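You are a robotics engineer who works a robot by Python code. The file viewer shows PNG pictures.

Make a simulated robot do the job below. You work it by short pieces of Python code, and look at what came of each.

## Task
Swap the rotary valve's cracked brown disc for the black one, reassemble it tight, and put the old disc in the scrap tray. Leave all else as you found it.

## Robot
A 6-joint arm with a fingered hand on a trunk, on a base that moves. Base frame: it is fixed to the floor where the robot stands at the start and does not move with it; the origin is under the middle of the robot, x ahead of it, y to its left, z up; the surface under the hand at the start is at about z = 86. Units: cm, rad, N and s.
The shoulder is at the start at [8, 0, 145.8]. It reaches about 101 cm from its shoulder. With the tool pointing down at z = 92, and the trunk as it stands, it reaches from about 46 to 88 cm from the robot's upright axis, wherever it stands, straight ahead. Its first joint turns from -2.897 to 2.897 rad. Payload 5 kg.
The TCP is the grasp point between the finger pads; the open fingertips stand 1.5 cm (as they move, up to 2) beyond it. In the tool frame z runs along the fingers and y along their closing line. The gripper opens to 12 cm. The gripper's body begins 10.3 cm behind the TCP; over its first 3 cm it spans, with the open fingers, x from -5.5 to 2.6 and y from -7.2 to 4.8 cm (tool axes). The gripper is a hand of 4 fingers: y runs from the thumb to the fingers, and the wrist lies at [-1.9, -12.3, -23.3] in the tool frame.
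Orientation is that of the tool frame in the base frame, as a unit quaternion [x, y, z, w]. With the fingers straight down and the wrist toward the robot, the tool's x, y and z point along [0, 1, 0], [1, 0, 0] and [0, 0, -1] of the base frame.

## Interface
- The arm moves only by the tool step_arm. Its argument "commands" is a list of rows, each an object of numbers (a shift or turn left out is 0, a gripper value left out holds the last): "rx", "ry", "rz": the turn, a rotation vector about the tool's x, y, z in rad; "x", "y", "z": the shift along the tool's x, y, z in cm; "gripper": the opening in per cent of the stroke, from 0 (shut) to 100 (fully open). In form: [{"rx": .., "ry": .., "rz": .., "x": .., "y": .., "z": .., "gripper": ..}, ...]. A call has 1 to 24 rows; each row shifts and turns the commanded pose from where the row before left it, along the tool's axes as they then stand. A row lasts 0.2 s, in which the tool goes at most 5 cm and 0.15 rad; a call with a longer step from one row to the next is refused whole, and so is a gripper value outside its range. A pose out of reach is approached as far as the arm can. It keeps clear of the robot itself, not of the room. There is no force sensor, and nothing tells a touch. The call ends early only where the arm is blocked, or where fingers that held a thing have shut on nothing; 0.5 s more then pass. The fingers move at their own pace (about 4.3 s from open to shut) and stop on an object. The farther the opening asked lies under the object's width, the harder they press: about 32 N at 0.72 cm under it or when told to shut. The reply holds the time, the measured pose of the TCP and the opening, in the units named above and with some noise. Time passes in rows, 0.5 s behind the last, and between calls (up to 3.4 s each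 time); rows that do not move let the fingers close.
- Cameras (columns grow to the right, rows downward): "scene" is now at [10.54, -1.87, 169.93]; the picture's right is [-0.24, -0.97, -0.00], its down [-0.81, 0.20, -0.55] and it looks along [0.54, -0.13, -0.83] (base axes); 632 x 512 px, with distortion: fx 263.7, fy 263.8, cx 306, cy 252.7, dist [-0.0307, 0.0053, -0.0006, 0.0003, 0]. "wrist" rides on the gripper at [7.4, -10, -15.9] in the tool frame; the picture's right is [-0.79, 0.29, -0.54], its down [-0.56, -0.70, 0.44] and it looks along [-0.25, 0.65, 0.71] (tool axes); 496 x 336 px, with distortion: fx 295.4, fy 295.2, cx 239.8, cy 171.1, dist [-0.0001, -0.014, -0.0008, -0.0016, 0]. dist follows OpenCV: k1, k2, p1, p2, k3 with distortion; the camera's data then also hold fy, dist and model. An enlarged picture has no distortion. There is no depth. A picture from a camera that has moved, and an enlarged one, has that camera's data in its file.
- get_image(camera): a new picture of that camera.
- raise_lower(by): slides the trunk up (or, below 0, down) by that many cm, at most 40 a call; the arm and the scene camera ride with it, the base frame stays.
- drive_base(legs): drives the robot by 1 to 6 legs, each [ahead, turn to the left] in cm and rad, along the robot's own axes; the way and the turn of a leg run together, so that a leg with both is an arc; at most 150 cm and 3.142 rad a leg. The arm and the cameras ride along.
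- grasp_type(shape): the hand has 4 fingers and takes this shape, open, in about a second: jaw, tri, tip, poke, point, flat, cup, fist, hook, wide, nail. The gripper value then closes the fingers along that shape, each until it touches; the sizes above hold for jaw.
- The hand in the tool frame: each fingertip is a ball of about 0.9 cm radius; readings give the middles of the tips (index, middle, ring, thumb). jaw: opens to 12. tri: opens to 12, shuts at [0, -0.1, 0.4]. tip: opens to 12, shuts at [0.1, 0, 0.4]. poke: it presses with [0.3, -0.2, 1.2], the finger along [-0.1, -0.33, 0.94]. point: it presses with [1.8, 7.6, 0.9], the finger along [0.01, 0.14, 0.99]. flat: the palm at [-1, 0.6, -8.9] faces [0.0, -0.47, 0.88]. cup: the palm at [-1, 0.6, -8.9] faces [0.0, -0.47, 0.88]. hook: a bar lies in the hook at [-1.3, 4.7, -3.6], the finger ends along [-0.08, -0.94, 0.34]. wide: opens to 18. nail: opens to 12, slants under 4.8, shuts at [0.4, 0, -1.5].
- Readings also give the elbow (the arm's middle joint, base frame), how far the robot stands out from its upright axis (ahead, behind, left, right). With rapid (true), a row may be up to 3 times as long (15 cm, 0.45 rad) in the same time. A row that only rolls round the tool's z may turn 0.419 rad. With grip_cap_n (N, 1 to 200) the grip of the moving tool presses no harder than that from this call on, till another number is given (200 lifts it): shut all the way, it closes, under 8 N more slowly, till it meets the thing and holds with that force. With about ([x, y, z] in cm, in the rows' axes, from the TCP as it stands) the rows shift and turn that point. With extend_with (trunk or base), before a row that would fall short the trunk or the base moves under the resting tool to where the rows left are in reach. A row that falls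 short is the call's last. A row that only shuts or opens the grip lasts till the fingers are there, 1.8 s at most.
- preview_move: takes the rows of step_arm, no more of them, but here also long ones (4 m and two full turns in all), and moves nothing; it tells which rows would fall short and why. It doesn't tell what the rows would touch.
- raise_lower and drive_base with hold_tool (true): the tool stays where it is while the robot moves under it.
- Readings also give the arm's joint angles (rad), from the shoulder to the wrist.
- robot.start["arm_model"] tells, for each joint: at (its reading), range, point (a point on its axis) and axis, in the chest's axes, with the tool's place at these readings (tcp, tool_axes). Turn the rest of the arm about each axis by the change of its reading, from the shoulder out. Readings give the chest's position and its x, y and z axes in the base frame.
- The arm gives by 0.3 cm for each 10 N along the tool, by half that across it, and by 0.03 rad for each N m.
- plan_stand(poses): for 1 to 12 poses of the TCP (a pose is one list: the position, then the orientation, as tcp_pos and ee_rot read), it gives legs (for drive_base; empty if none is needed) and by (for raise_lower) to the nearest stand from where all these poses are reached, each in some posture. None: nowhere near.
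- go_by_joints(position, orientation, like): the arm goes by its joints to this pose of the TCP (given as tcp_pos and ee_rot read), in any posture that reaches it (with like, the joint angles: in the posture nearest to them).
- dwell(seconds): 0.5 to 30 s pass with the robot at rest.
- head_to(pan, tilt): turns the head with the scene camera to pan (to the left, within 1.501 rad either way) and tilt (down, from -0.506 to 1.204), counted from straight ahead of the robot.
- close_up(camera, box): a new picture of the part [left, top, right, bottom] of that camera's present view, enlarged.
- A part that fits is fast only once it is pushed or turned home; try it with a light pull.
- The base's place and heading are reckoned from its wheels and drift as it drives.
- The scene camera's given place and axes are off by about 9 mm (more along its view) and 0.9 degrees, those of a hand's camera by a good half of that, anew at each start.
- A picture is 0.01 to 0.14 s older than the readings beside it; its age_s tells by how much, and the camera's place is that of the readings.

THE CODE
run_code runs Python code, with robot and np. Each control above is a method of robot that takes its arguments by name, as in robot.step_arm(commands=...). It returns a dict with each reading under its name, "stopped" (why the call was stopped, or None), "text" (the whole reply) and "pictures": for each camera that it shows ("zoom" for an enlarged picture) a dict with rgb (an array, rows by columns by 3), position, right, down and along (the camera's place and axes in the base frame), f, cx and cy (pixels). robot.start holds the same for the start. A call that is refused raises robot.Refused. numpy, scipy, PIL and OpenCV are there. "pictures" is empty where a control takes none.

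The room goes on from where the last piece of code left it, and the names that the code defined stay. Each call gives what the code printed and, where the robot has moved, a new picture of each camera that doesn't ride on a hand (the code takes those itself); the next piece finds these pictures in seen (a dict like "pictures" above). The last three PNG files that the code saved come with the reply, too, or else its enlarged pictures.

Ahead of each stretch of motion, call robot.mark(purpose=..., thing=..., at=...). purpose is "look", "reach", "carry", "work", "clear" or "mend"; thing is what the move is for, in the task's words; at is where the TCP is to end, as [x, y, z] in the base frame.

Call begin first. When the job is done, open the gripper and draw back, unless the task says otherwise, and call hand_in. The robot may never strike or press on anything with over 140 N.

Request:
begin()

```text
The code runs in /workdir/runs/start0.
time: 0.0
tcp_pos: [55.66, -45.0, 116.19]
ee_rot: [0.707, 0.707, 0.0, 0.0]
opening: 11.95
shape: jaw
fingertips: [[0.75, 6.81, 0.45], [-1.32, 6.91, 0.46], [-3.64, 6.87, 0.0], [-0.04, -6.92, 0.19]]
joint angles: [0.923, 0.768, 0.0, 1.548, 0.524, -1.85, -0.654]
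elbow: [26.53, -25.23, 119.25]
trunk travel left (down, up): [-73.7, 10.3]
robot x, y, heading: [0.12, 0.16, 0.001]
stands out: [64.8, 29.6, 33.8, 52.3]
chest position: [0.02, -0.13, 145.9]
chest axes: [[1.0, 0.0, -0.0001], [0.0, 1.0, 0.0002], [0.0001, -0.0002, 1.0]]
head pan, tilt: [-0.241, 0.988]
at 0 s; pictures: scene
```

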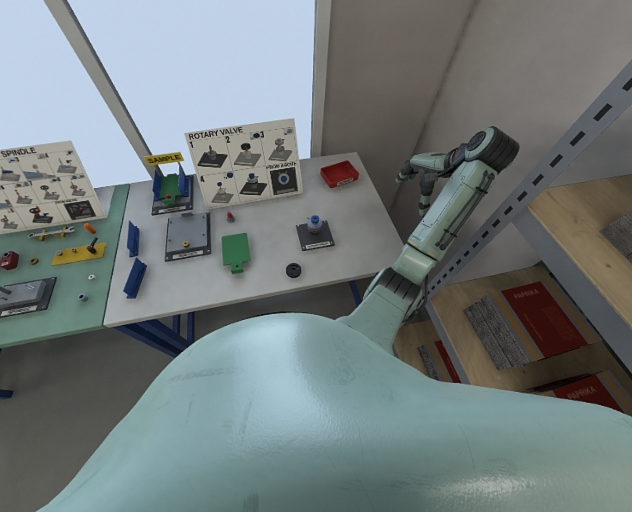

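```python
from PIL import Image
import json
print(robot.start.keys())
print(robot.start['arm_model'])
def save(p,name,scale=1):
    im=Image.fromarray(p['rgb'])
    if scale!=1: im=im.resize((int(im.width*scale),int(im.height*scale)),Image.LANCZOS)
    im.save(name)
r=robot.close_up(camera='scene',box=[180,110,310,215]); card=r['pictures']['zoom']; save(card,'card.png',2)
print(r['text'], card['rgb'].shape, {k:v for k,v in card.items() if k!='rgb'})
r=robot.close_up(camera='scene',box=[270,200,360,285]); z1=r['pictures']['zoom']; save(z1,'valve.png',2)
r=robot.close_up(camera='scene',box=[110,130,410,330]); z2=r['pictures']['zoom']; save(z2,'tab.png',2)
```

```text
dict_keys(['stopped', 'text', 'time', 'tcp_pos', 'ee_rot', 'opening', 'shape', 'fingertips', 'joint angles', 'elbow', 'trunk travel left (down, up)', 'robot x, y, heading', 'stands out', 'chest position', 'chest axes', 'head pan, tilt', 'pictures', 'arm_model'])
{'at': [0.9238, 0.76847, 0.0, 1.54898, 0.5229, -1.8504, -0.65502], 'range': [[-2.86234, 2.86234], [-1.15192, 2.16421], [0.0, 0.0], [0.03491, 2.56563], [-2.86234, 2.86234], [-2.00713, 2.00713], [-3.00197, 3.00197]], 'point': [[7.99, 0.03, 10.51], [7.99, 0.03, 0.01], [13.1, -6.75, -8.77], [26.72, -24.78, -26.57], [33.12, -33.24, -22.02], [43.34, -46.78, -6.32], [47.56, -46.78, -11.91]], 'axis': [[0.0001, -0.0002, -1.0], [-0.7979, -0.6028, 0.0], [0.0, 0.0, 0.0], [-0.7979, -0.6028, 0.0], [0.4424, -0.5856, 0.6792], [-0.4869, -0.7929, -0.3664], [0.6018, -0.0005, -0.7986]], 'slides': [False, False, False, False, False, False, False], 'tcp': [55.64, -44.84, -29.62], 'tool_axes': [[0.0005, 1.0, -0.0002], [1.0, -0.0005, 0.0], [0.0, -0.0002, -1.0]]}
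4.77 times; it has an f, cx and cy of its own (511, 632, 3) {'position': array([ 10.54,  -1.87, 169.93]), 'right': array([-2.377e-01, -9.713e-01, -1.000e-04]), 'down': array([-0.8107,  0.1985, -0.5509]), 'along': array([ 0.5351, -0.1308, -0.8346]), 'f': 1258.8, 'cx': 611.7, 'cy': 690.8, 'age_s': 0.04}
at 0 s; pictures: card.png, valve.png, tab.png
```

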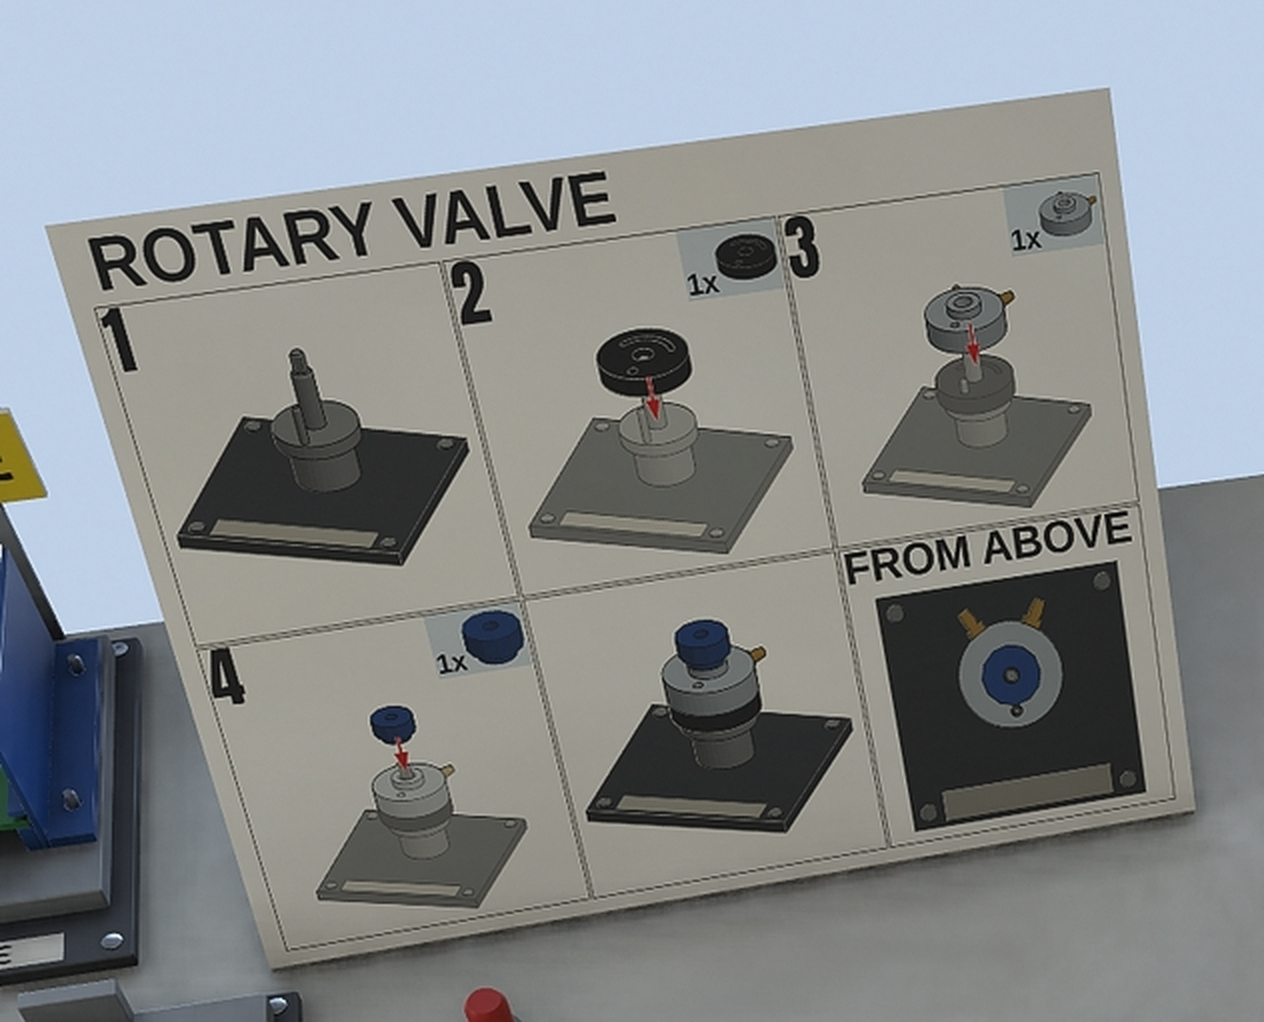

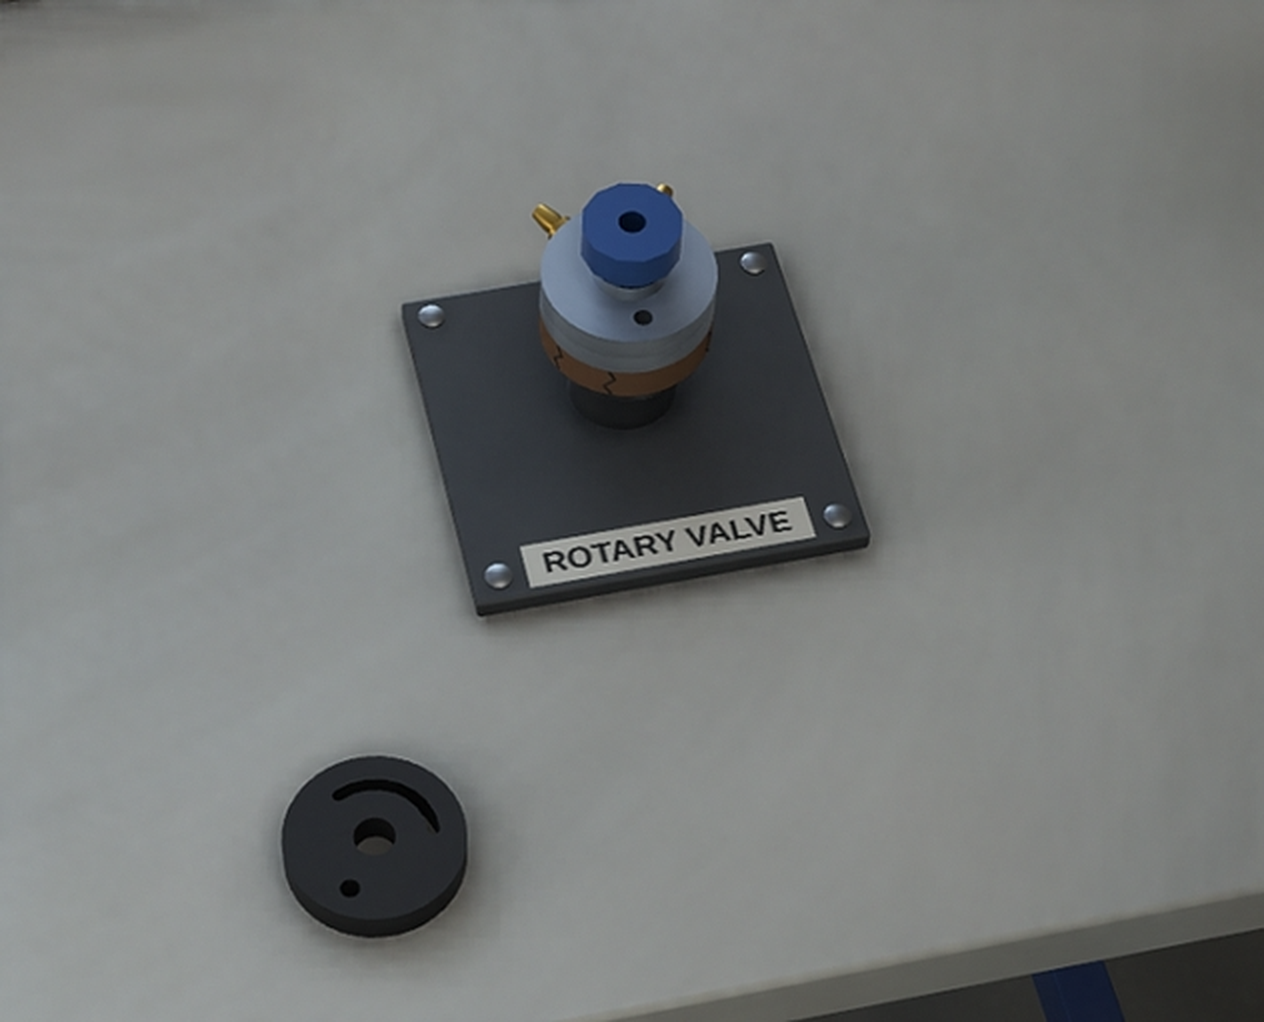

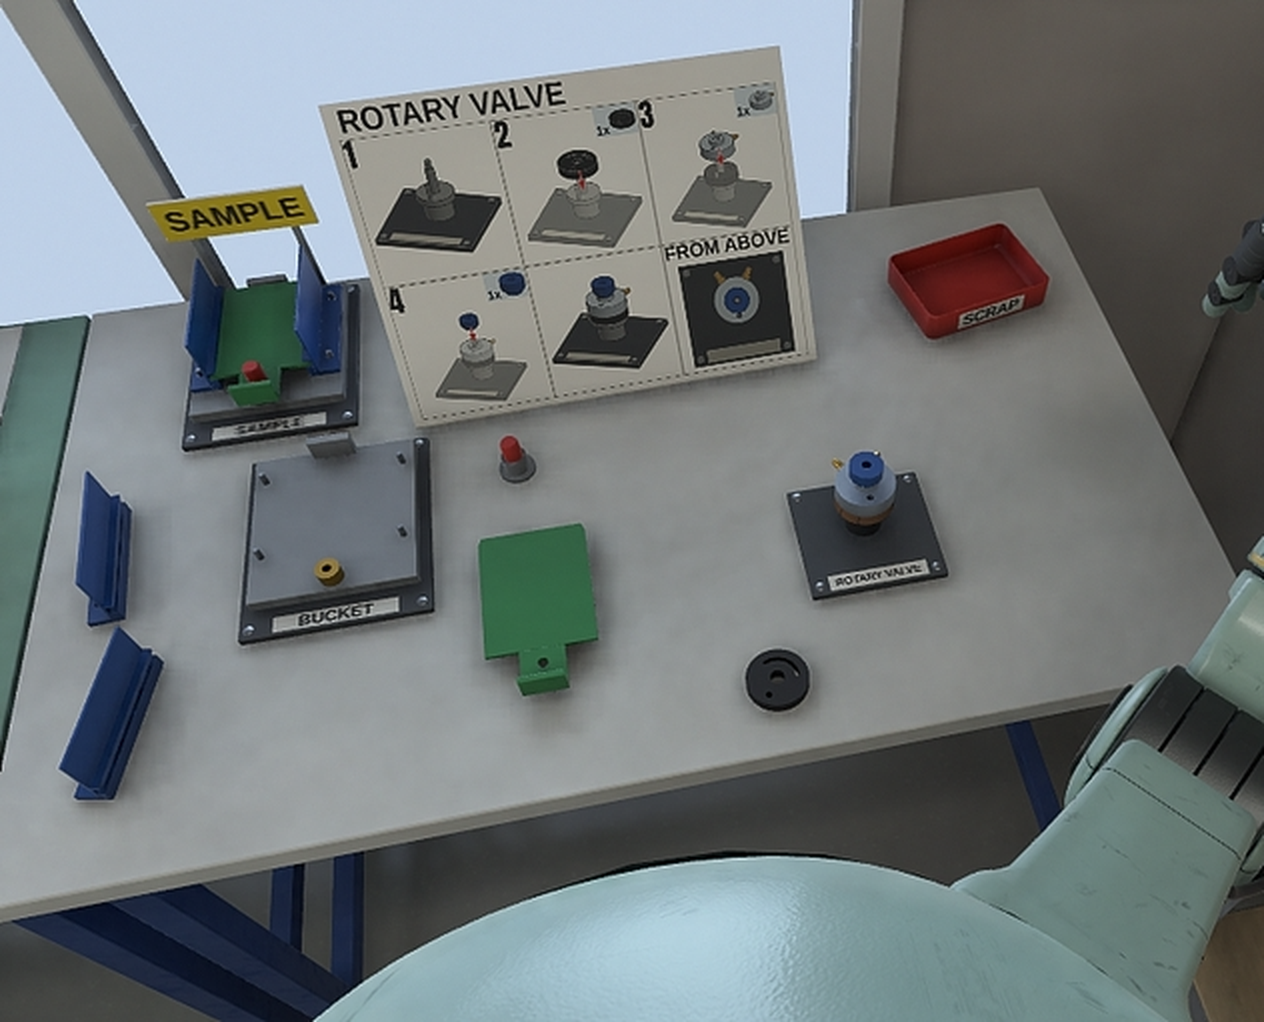

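```python
def zoom(box,name,cam='scene',scale=2):
    r=robot.close_up(camera=cam,box=box); p=r['pictures']['zoom']; save(p,name,scale); return p
zoom([192,135,242,175],'a.png')
zoom([228,128,298,170],'b.png')
zoom([205,165,275,208],'c.png')
```

```text
at 0 s; pictures: a.png, b.png, c.png
```

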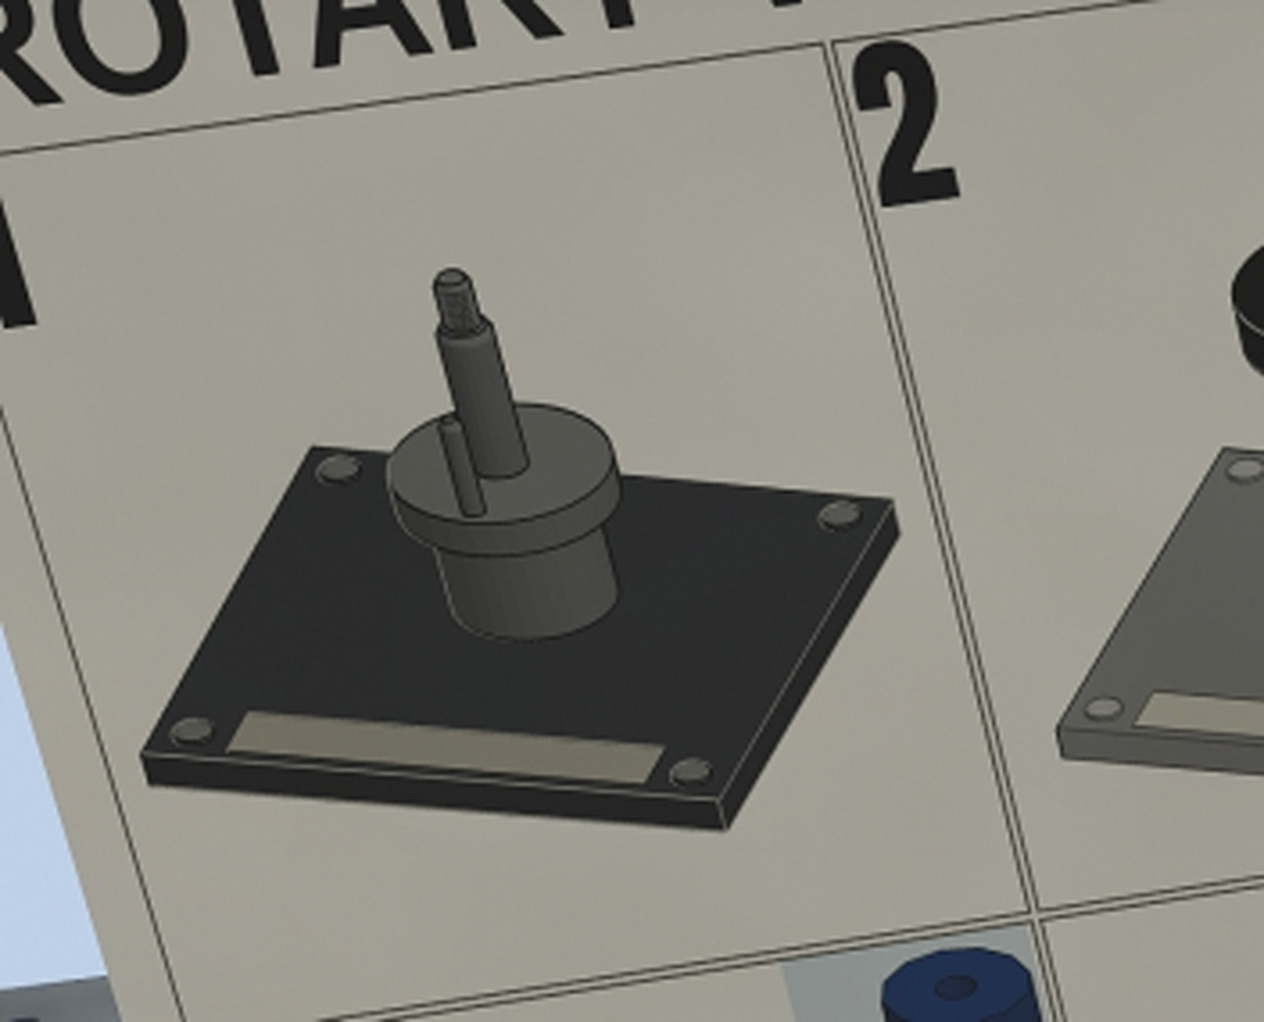

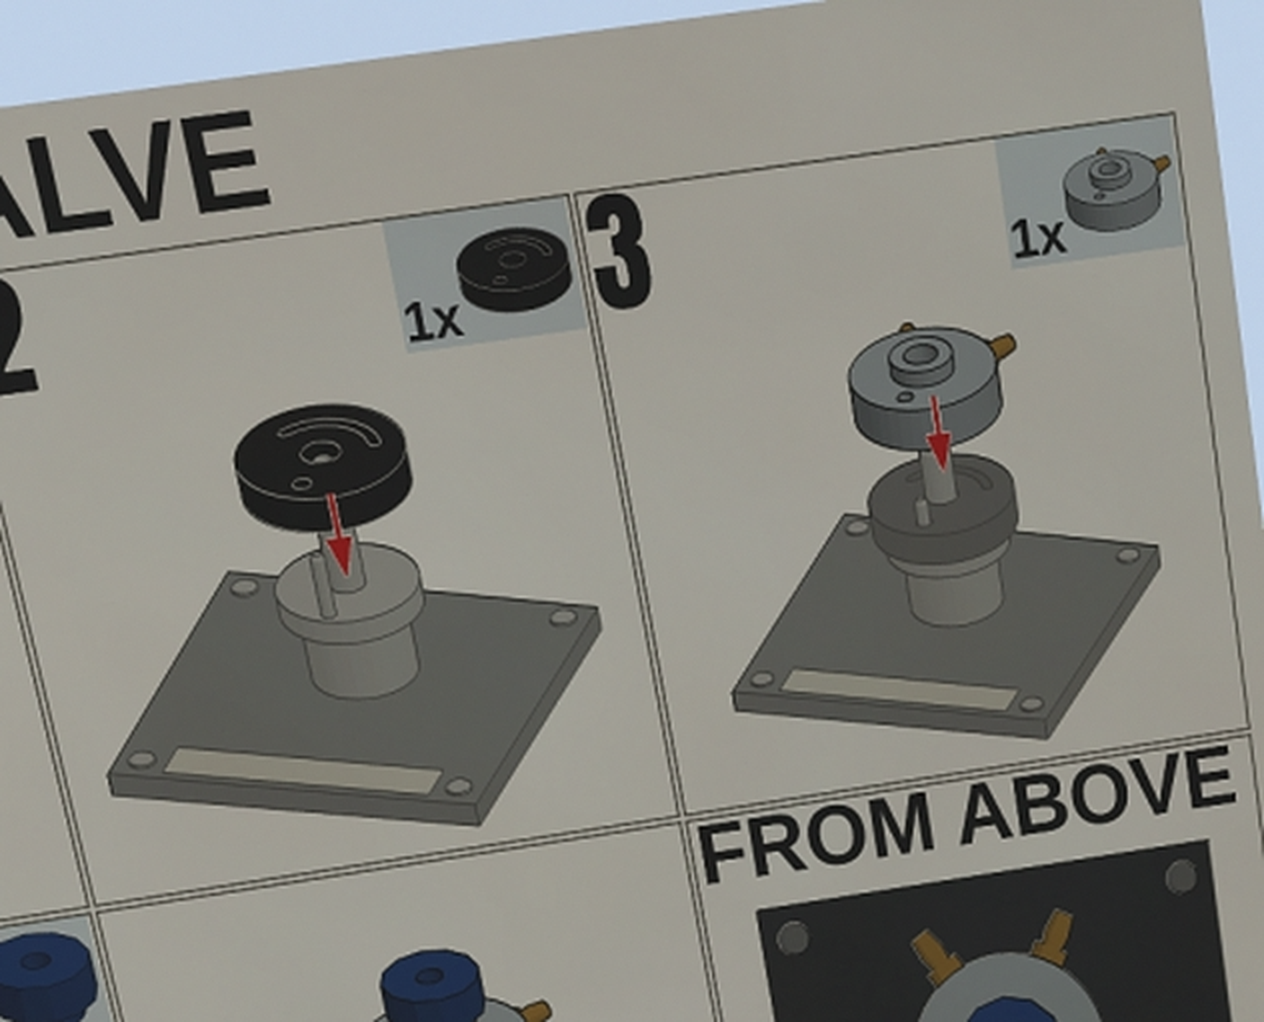

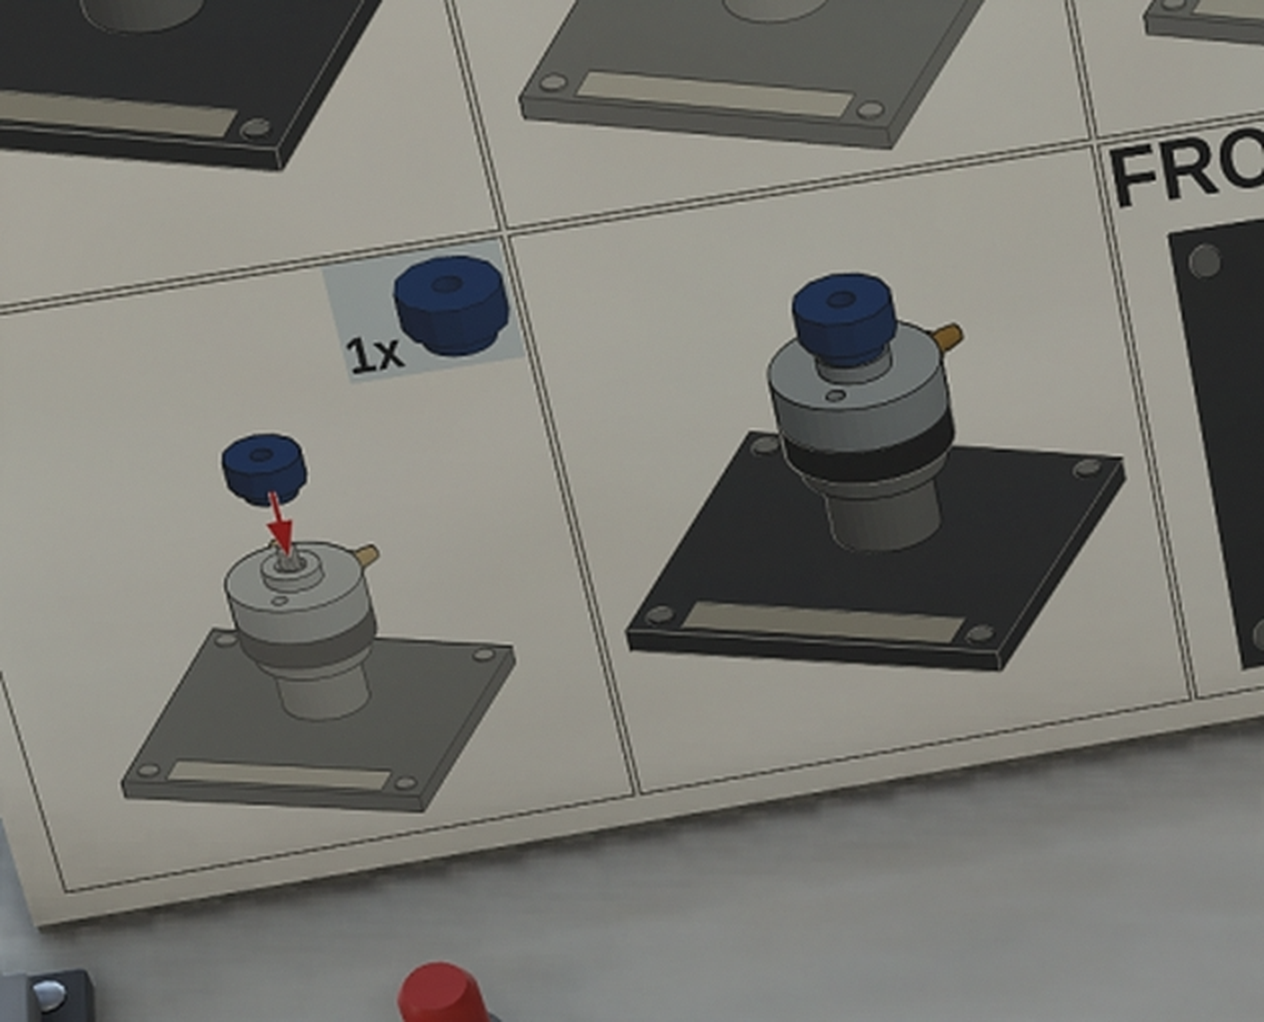

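```python
import cv2
from scipy.spatial.transform import Rotation as Rot
from scipy.optimize import least_squares
np.set_printoptions(precision=3,suppress=True,linewidth=150)
def ray(p,u,v):
    if 'dist' in p and p['dist'] is not None:
        K=np.array([[p['f'],0,p['cx']],[0,p.get('fy',p['f']),p['cy']],[0,0,1]])
        x,y=cv2.undistortPoints(np.array([[[u,v]]],float),K,np.array(p['dist'],float))[0,0]
    else:
        x=(u-p['cx'])/p['f'];y=(v-p['cy'])/p['f']
    d=x*np.array(p['right'])+y*np.array(p['down'])+np.array(p['along'])
    return np.array(p['position']),d/np.linalg.norm(d)
def hit(p,u,v,z):
    o,d=ray(p,u,v); return o+d*(z-o[2])/d[2]
def proj(p,X):
    X=np.atleast_2d(X)-np.array(p['position'])
    c=np.stack([X@np.array(p['right']),X@np.array(p['down']),X@np.array(p['along'])],1)
    if 'dist' in p and p['dist'] is not None:
        K=np.array([[p['f'],0,p['cx']],[0,p.get('fy',p['f']),p['cy']],[0,0,1]])
        return cv2.projectPoints(c,np.zeros(3),np.zeros(3),K,np.array(p['dist'],float))[0][:,0]
    return np.stack([p['f']*c[:,0]/c[:,2]+p['cx'],p['f']*c[:,1]/c[:,2]+p['cy']],1)
for n,(u,v,z) in dict(pl1=(403,305,86.8),pl2=(772,243,86.8),pl3=(869,537,86.8),pl4=(477,605,86.8),disc=(374,836,87.5),dl=(282,836,87.5),dr=(467,836,87.5),dh=(350,888,87.5),ped=(622,390,86.8),nut=(632,221,98),nl=(582,221,98),nr=(682,221,98)).items():
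    print(n,hit(z1,u/2,v/2,z))
for n,(u,v,z) in dict(t1=(888,258,89),t2=(1003,223,89),t3=(1049,272,89),t4=(930,315,89),e1=(1040,188,86),e2=(1130,688,86),e3=(0,912,86),c1=(415,427,86),c2=(817,357,86),g=(597,638,86)).items():
    print(n,hit(z2,u/2,v/2,z))
zv=zoom([292,208,340,252],'a.png')
zd=zoom([278,256,310,284],'b.png')
r=robot.get_image(camera='wrist'); w0=r['pictures']['wrist']; save(w0,'c.png',2); print({k:v for k,v in w0.items() if k!='rgb'})
print(r['text'])
```

```text
pl1 [ 77.719 -14.083  86.8  ]
pl2 [ 77.38  -26.966  86.8  ]
pl3 [ 64.793 -26.547  86.8  ]
pl4 [ 65.225 -13.705  86.8  ]
disc [57.379 -8.691 87.5  ]
dl [58.034 -6.014 87.5  ]
dr [ 56.717 -11.397  87.5  ]
dh [55.815 -7.623 87.5  ]
ped [ 72.449 -20.353  86.8  ]
nut [ 70.19 -19.77  98.  ]
nl [ 70.545 -18.322  98.   ]
nr [ 69.836 -21.218  98.   ]
t1 [106.49  -32.197  89.   ]
t2 [109.252 -46.756  89.   ]
t3 [ 99.943 -48.981  89.   ]
t4 [ 96.413 -34.107  89.   ]
e1 [118.227 -55.028  86.   ]
e2 [ 49.724 -38.67   86.   ]
e3 [52.014 54.354 86.   ]
c1 [96.103 21.237 86.   ]
c2 [ 96.153 -21.488  86.   ]
g [66.009  6.147 86.   ]
{'position': array([ 45.68, -37.48, 132.07]), 'right': array([ 0.287, -0.789,  0.543]), 'down': array([-0.701, -0.559, -0.443]), 'along': array([ 0.653, -0.253, -0.714]), 'f': 295.4, 'cx': 239.8, 'cy': 171.1, 'fy': 295.2, 'dist': array([-0.   , -0.014, -0.001, -0.002,  0.   ]), 'model': 'radial', 'age_s': 0.024}
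taken
at 0 s; pictures: a.png, b.png, c.png
```

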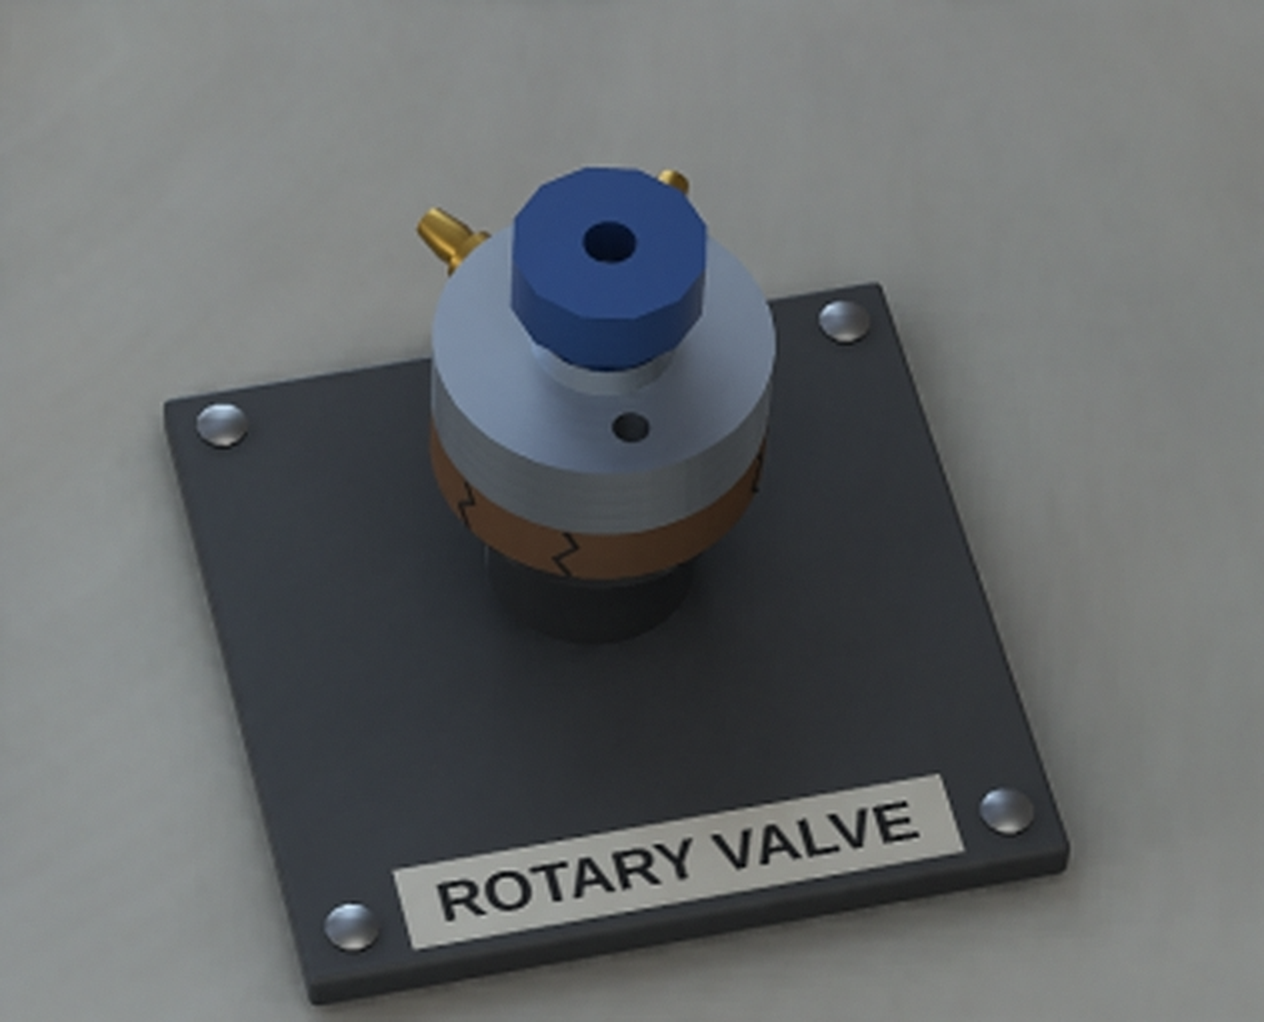

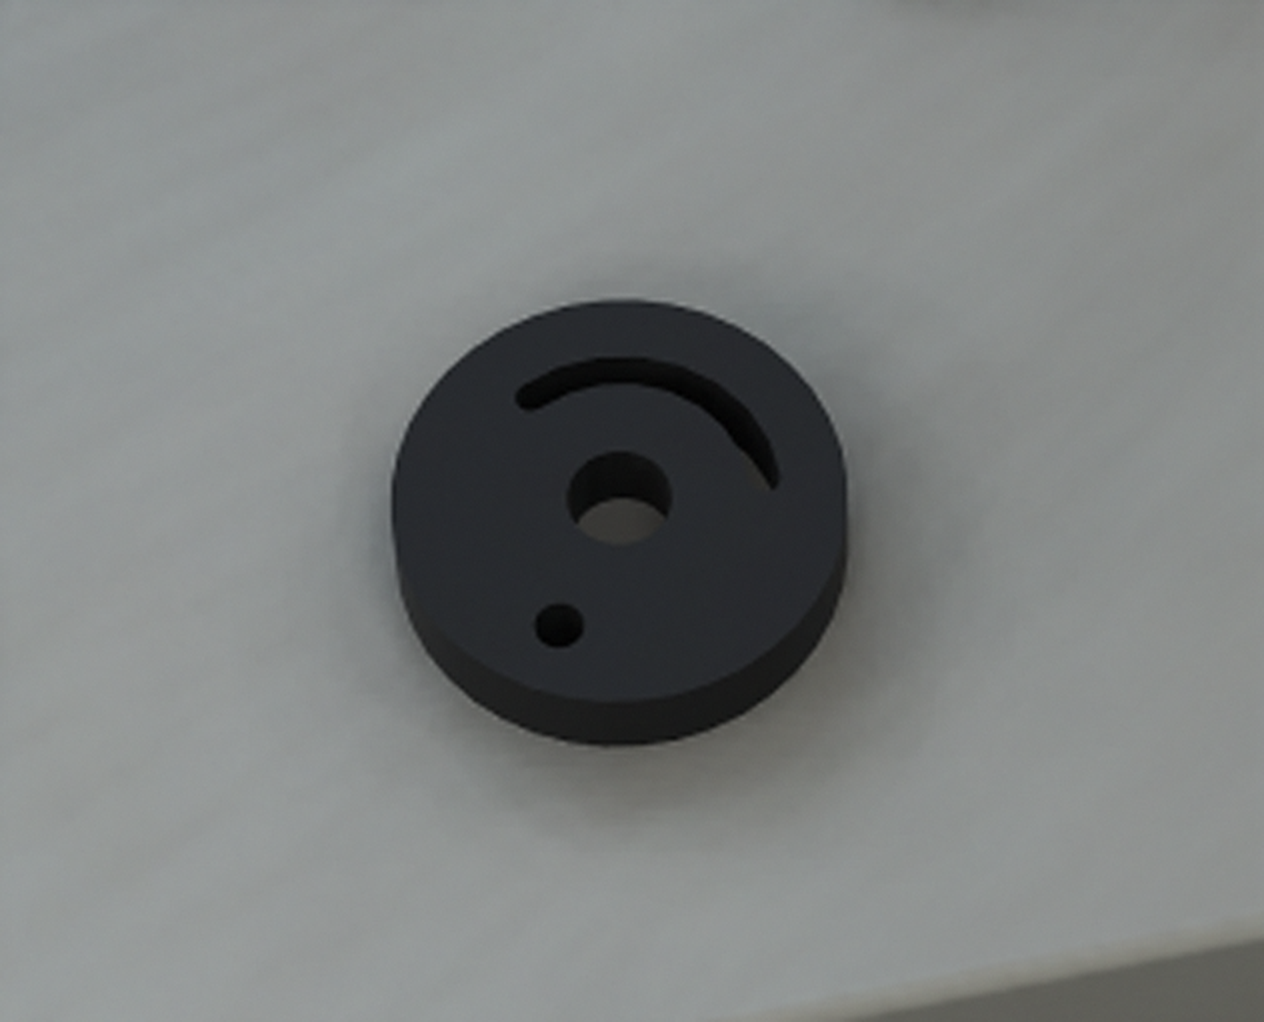

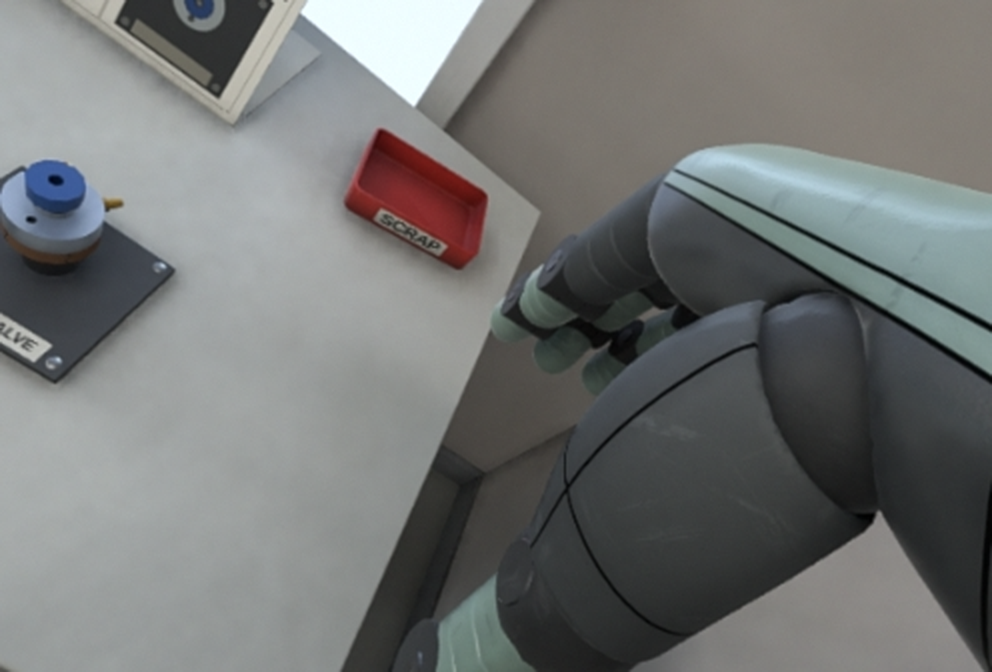

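```python
wv0=zoom([0,70,100,195],'a.png','wrist',2.5)
wv0b=zoom([0,75,80,140],'b.png','wrist',2.5)
wt0=zoom([160,55,290,145],'c.png','wrist',2.5)
for p in (wv0,wv0b,wt0,zv,zd): print(p['rgb'].shape,{k:v for k,v in p.items() if k!='rgb'})
```

```text
(331, 496, 3) {'position': array([ 45.68, -37.48, 132.07]), 'right': array([ 0.287, -0.789,  0.543]), 'down': array([-0.701, -0.559, -0.443]), 'along': array([ 0.653, -0.253, -0.714]), 'f': 777.0, 'cx': 693.3, 'cy': 267.0, 'age_s': 0.024}
(331, 496, 3) {'position': array([ 45.68, -37.48, 132.07]), 'right': array([ 0.287, -0.789,  0.543]), 'down': array([-0.701, -0.559, -0.443]), 'along': array([ 0.653, -0.253, -0.714]), 'f': 1491.7, 'cx': 1258.4, 'cy': 487.2, 'age_s': 0.024}
(331, 496, 3) {'position': array([ 45.68, -37.48, 132.07]), 'right': array([ 0.287, -0.789,  0.543]), 'down': array([-0.701, -0.559, -0.443]), 'along': array([ 0.653, -0.253, -0.714]), 'f': 1084.5, 'cx': 301.9, 'cy': 426.4, 'age_s': 0.024}
(511, 632, 3) {'position': array([ 10.54,  -1.87, 169.93]), 'right': array([-0.238, -0.971, -0.   ]), 'down': array([-0.811,  0.199, -0.551]), 'along': array([ 0.535, -0.131, -0.835]), 'f': 3056.8, 'cx': 200.0, 'cy': 518.7, 'age_s': 0.04}
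(511, 632, 3) {'position': array([ 10.54,  -1.87, 169.93]), 'right': array([-0.238, -0.971, -0.   ]), 'down': array([-0.811,  0.199, -0.551]), 'along': array([ 0.535, -0.131, -0.835]), 'f': 3889.8, 'cx': 493.4, 'cy': -0.1, 'age_s': 0.04}
at 0 s; pictures: a.png, b.png, c.png
```

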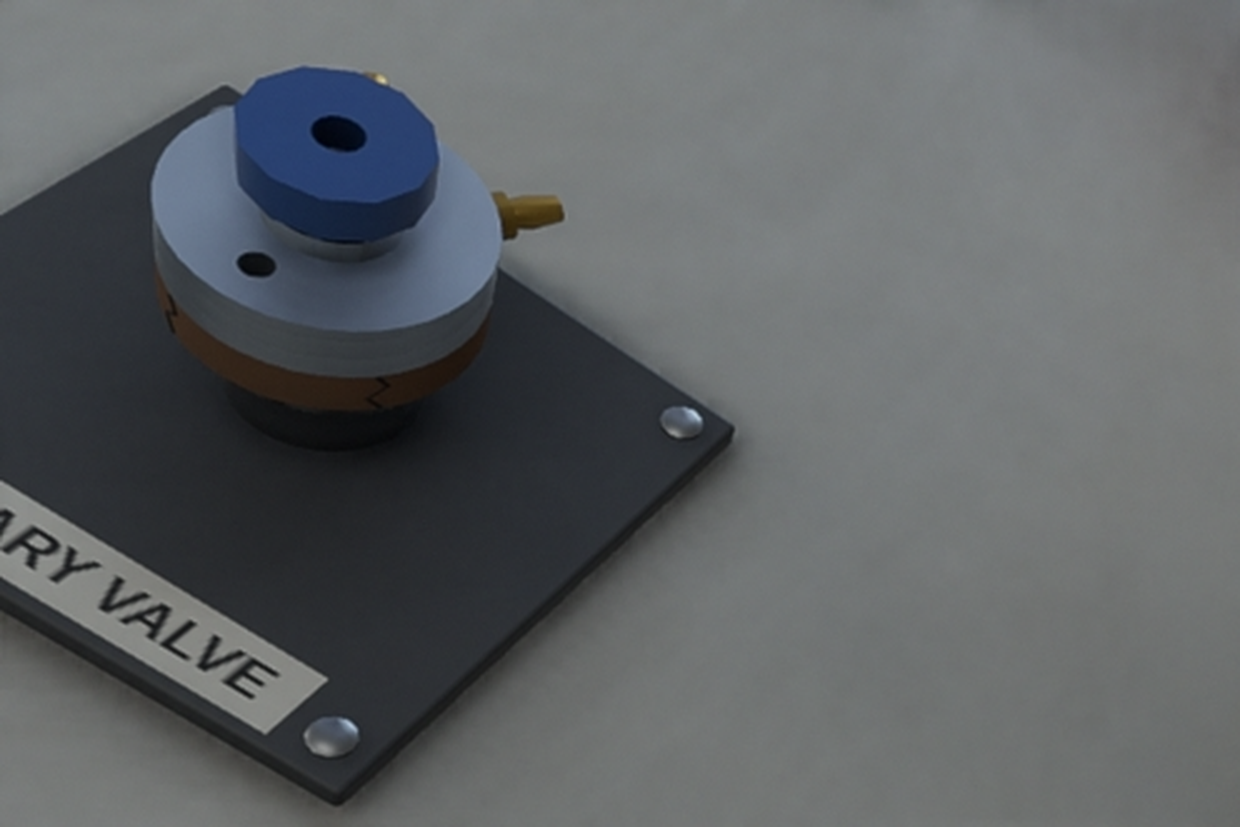

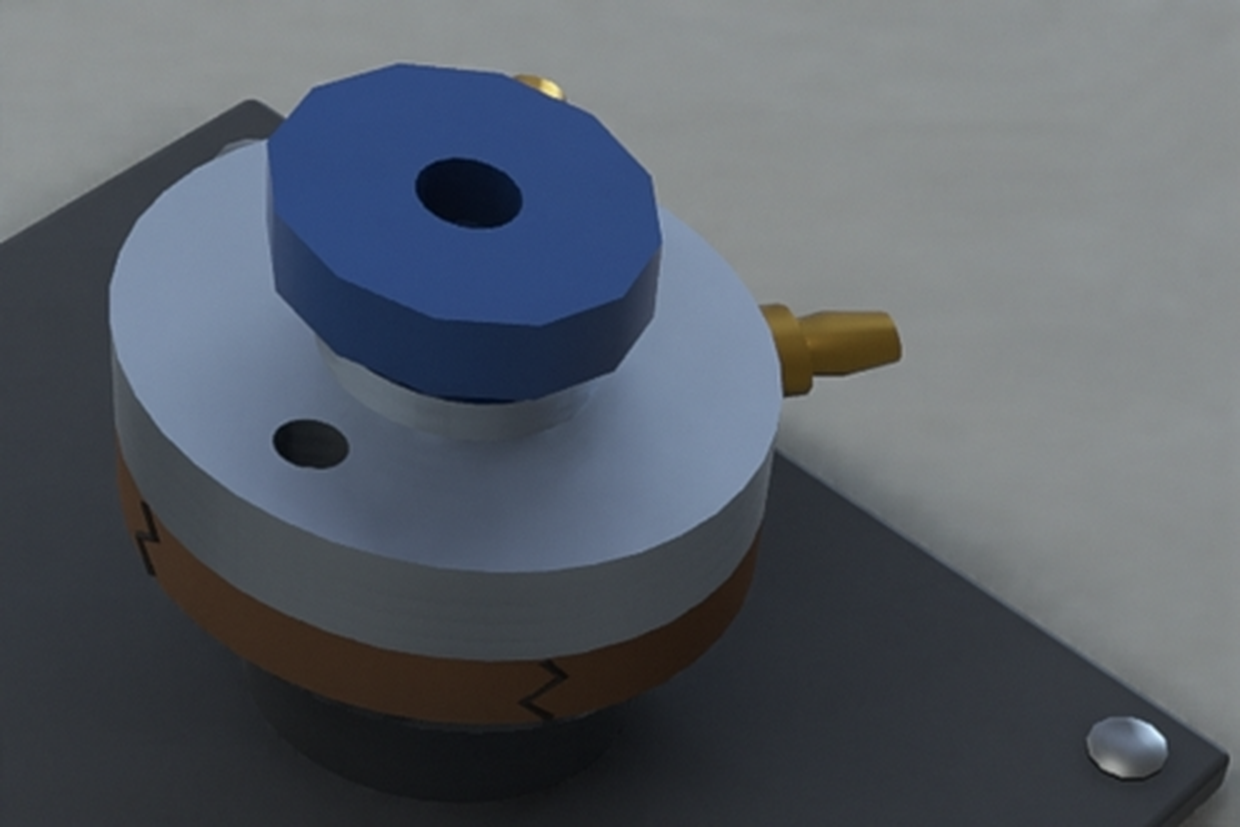

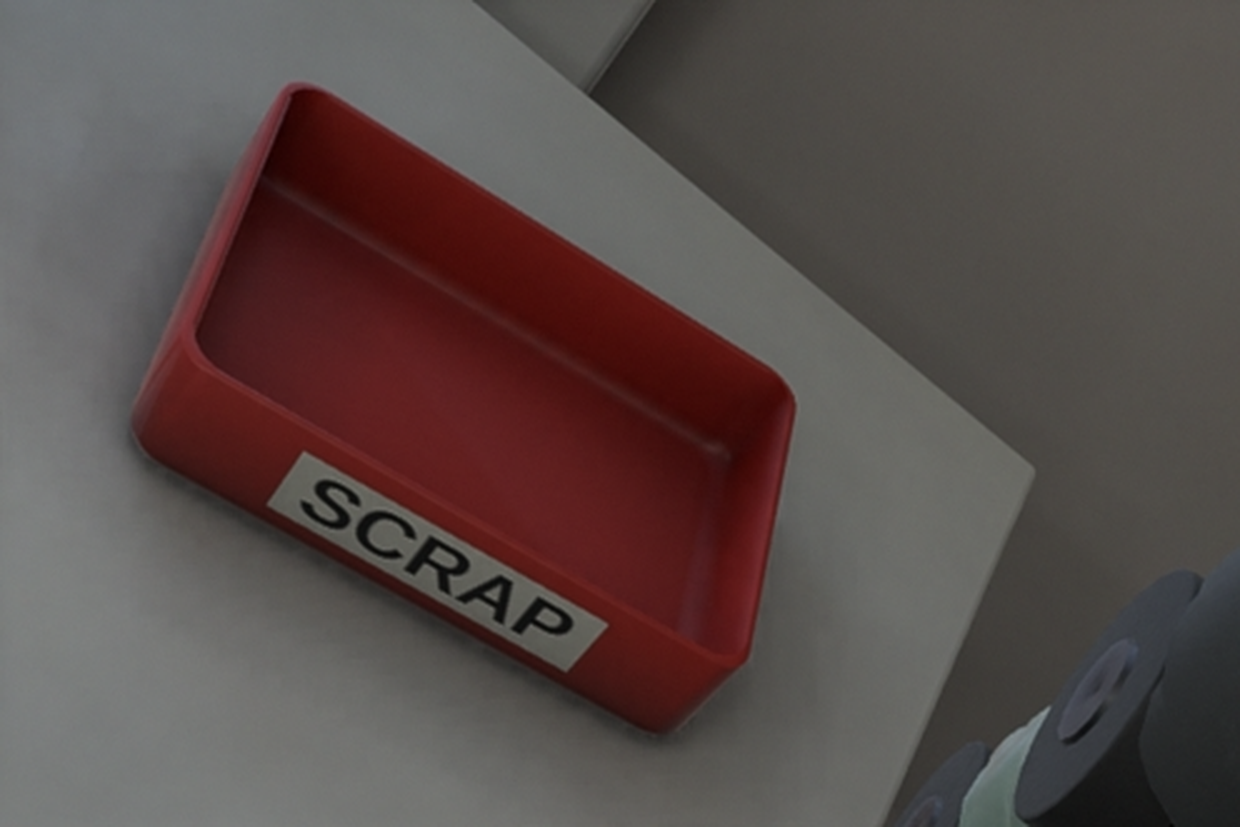

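```python
def tri(obs):
    A=np.zeros((3,3));b=np.zeros(3);R=[]
    for p,u,v in obs:
        o,d=ray(p,u,v);M=np.eye(3)-np.outer(d,d);A+=M;b+=M@o;R.append((o,M))
    X=np.linalg.solve(A,b)
    return X,[round(float(np.linalg.norm(M@(X-o))),2) for o,M in R]
def px(p,u,v,s): return (p,(u+.5)/s-.5,(v+.5)/s-.5)
pairs={'nut':((609,242),(338,133)),'hole':((630,427),(256,264)),'rivFR':((844,321),(681,422)),'rivNR':((1006,811),(331,736)),'labTR':((941,773),(328,679)),'labBR':((964,851),(268,733)),'cFR':((880,283),(735,428)),'cFL':((164,402),(225,85))}
for k,(a,b) in pairs.items(): print(k,tri([px(zv,*a,2),px(wv0,*b,2.5)]))
print('corner',tri([px(z2,1040,188,2),px(wt0,1035,468,2.5)]))
zt=zoom([312,148,368,194],'a.png')
def Rdown(psi):
    # psi: yaw of the tool y axis from base x
    y=np.array([np.cos(psi),np.sin(psi),0]);z=np.array([0,0,-1.]);return np.stack([np.cross(y,z),y,z],1)
def Q(R): return Rot.from_matrix(R).as_quat().tolist()
AM=robot.start['arm_model']
def fk(q,allp=False):
    R=np.eye(3);t=np.zeros(3);P=[]
    for i in range(7):
        ax=np.array(AM['axis'][i]);pt=np.array(AM['point'][i])
        P.append(R@pt+t)
        if np.linalg.norm(ax)<.5: continue
        Ri=Rot.from_rotvec(ax/np.linalg.norm(ax)*(q[i]-AM['at'][i])).as_matrix()
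        t=t+R@(pt-Ri@pt);R=R@Ri
    out=(R@np.array(AM['tcp'])+t,R@np.array(AM['tool_axes']).T)
    return out+(np.array(P),) if allp else out
idx=[0,1,3,4,5,6];LO=np.array(AM['range'])[idx,0];HI=np.array(AM['range'])[idx,1]
def full(x): return np.insert(x,2,0)
def ik(p,R,q0,chest=np.array([0.02,-0.13,145.9])):
    def f(x):
        pp,RR=fk(full(x));return np.r_[pp+chest-p,30*Rot.from_matrix(RR@R.T).as_rotvec()]
    s=least_squares(f,np.clip(np.array(q0)[idx],LO+1e-4,HI-1e-4),bounds=(LO,HI))
    return full(s.x),np.linalg.norm(s.fun)
q0=np.array(robot.start['joint angles'])
for sgn in (1,-1):
    q=q0
    for psi in np.arange(0,3.2,0.3)*sgn:
        q,e=ik(np.array([72,-20,95]),Rdown(psi),q);print(round(psi,2),q,round(e,2),fk(q,True)[2][3]+[0,0,145.9])
```

```text
nut (array([ 69.93 , -20.128,  96.706]), [1.04, 1.04])
hole (array([ 67.951, -20.1  ,  94.505]), [1.09, 1.09])
rivFR (array([ 73.901, -25.746,  88.457]), [1.21, 1.21])
rivNR (array([ 62.936, -25.473,  89.208]), [1.21, 1.21])
labTR (array([ 63.938, -24.657,  89.142]), [1.21, 1.21])
labBR (array([ 62.405, -24.613,  89.122]), [1.2, 1.2])
cFR (array([ 74.731, -26.644,  88.237]), [1.22, 1.22])
cFL (array([ 74.891, -13.929,  88.497]), [1.19, 1.19])
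corner (array([123.143, -57.241,  81.232]), [0.88, 0.88])
0.0 [ 0.4    0.489  0.     1.387  0.247 -1.278 -0.398] 0.0 [ 28.746  -8.755 111.78 ]
0.3 [ 0.448  0.555  0.     1.274  0.433 -1.346 -0.74 ] 0.0 [ 30.297 -10.706 113.353]
0.6 [ 0.478  0.651  0.     1.105  0.565 -1.437 -1.063] 0.0 [ 32.625 -12.737 115.861]
0.9 [ 0.488  0.778  0.     0.867  0.634 -1.521 -1.38 ] 0.0 [ 35.668 -14.683 119.636]
1.2 [ 0.481  0.982  0.     0.459  0.642 -1.534 -1.737] 0.0 [ 39.905 -16.66  126.526]
1.5 [ 0.46   1.111  0.     0.208  0.589 -1.551 -2.038] 1.95 [ 42.223 -16.946 131.325]
1.8 [ 0.429  1.125  0.     0.208  0.499 -1.655 -2.262] 3.98 [ 42.912 -15.95  131.843]
2.1 [ 0.39   1.136  0.     0.208  0.383 -1.742 -2.497] 5.52 [ 43.648 -14.643 132.271]
2.4 [ 0.346  1.143  0.     0.208  0.245 -1.806 -2.745] 6.47 [ 44.354 -13.084 132.551]
2.7 [ 0.298  1.145  0.     0.209  0.089 -1.845 -3.002] 6.77 [ 44.96  -11.353 132.628]
3.0 [ 0.204  1.166  0.     0.148 -0.052 -1.811 -3.002] 9.53 [ 46.137  -7.857 133.444]
-0.0 [ 0.4    0.489  0.     1.387  0.247 -1.278 -0.398] 0.0 [ 28.746  -8.755 111.78 ]
-0.3 [ 0.337  0.454  0.     1.445  0.024 -1.253 -0.037] 0.0 [ 28.114  -7.044 111.013]
-0.6 [ 0.269  0.453  0.     1.446 -0.205 -1.286  0.326] 0.0 [ 28.515  -5.652 110.992]
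-0.9 [ 0.206  0.486  0.     1.392 -0.403 -1.37   0.671] 0.0 [ 29.951  -4.583 111.716]
-1.2 [ 0.157  0.551  0.     1.282 -0.549 -1.485  0.993] 0.0 [ 32.29   -3.835 113.239]
-1.5 [ 0.126  0.645  0.     1.116 -0.631 -1.606  1.3  ] 0.0 [ 35.327  -3.458 115.689]
-1.8 [ 0.115  0.77   0.     0.883 -0.647 -1.705  1.613] 0.0 [ 38.906  -3.549 119.373]
-2.1 [ 0.121  0.964  0.     0.497 -0.592 -1.722  1.967] 0.0 [ 43.382  -4.271 125.867]
-2.4 [ 0.141  1.111  0.     0.208 -0.489 -1.703  2.282] 1.83 [ 45.806  -5.362 131.294]
-2.7 [ 0.172  1.124  0.     0.208 -0.366 -1.779  2.521] 3.88 [ 45.815  -6.554 131.815]
-3.0 [ 0.21   1.135  0.     0.208 -0.222 -1.83   2.771] 5.45 [ 45.688  -8.034 132.25 ]
at 0 s; pictures: a.png
```

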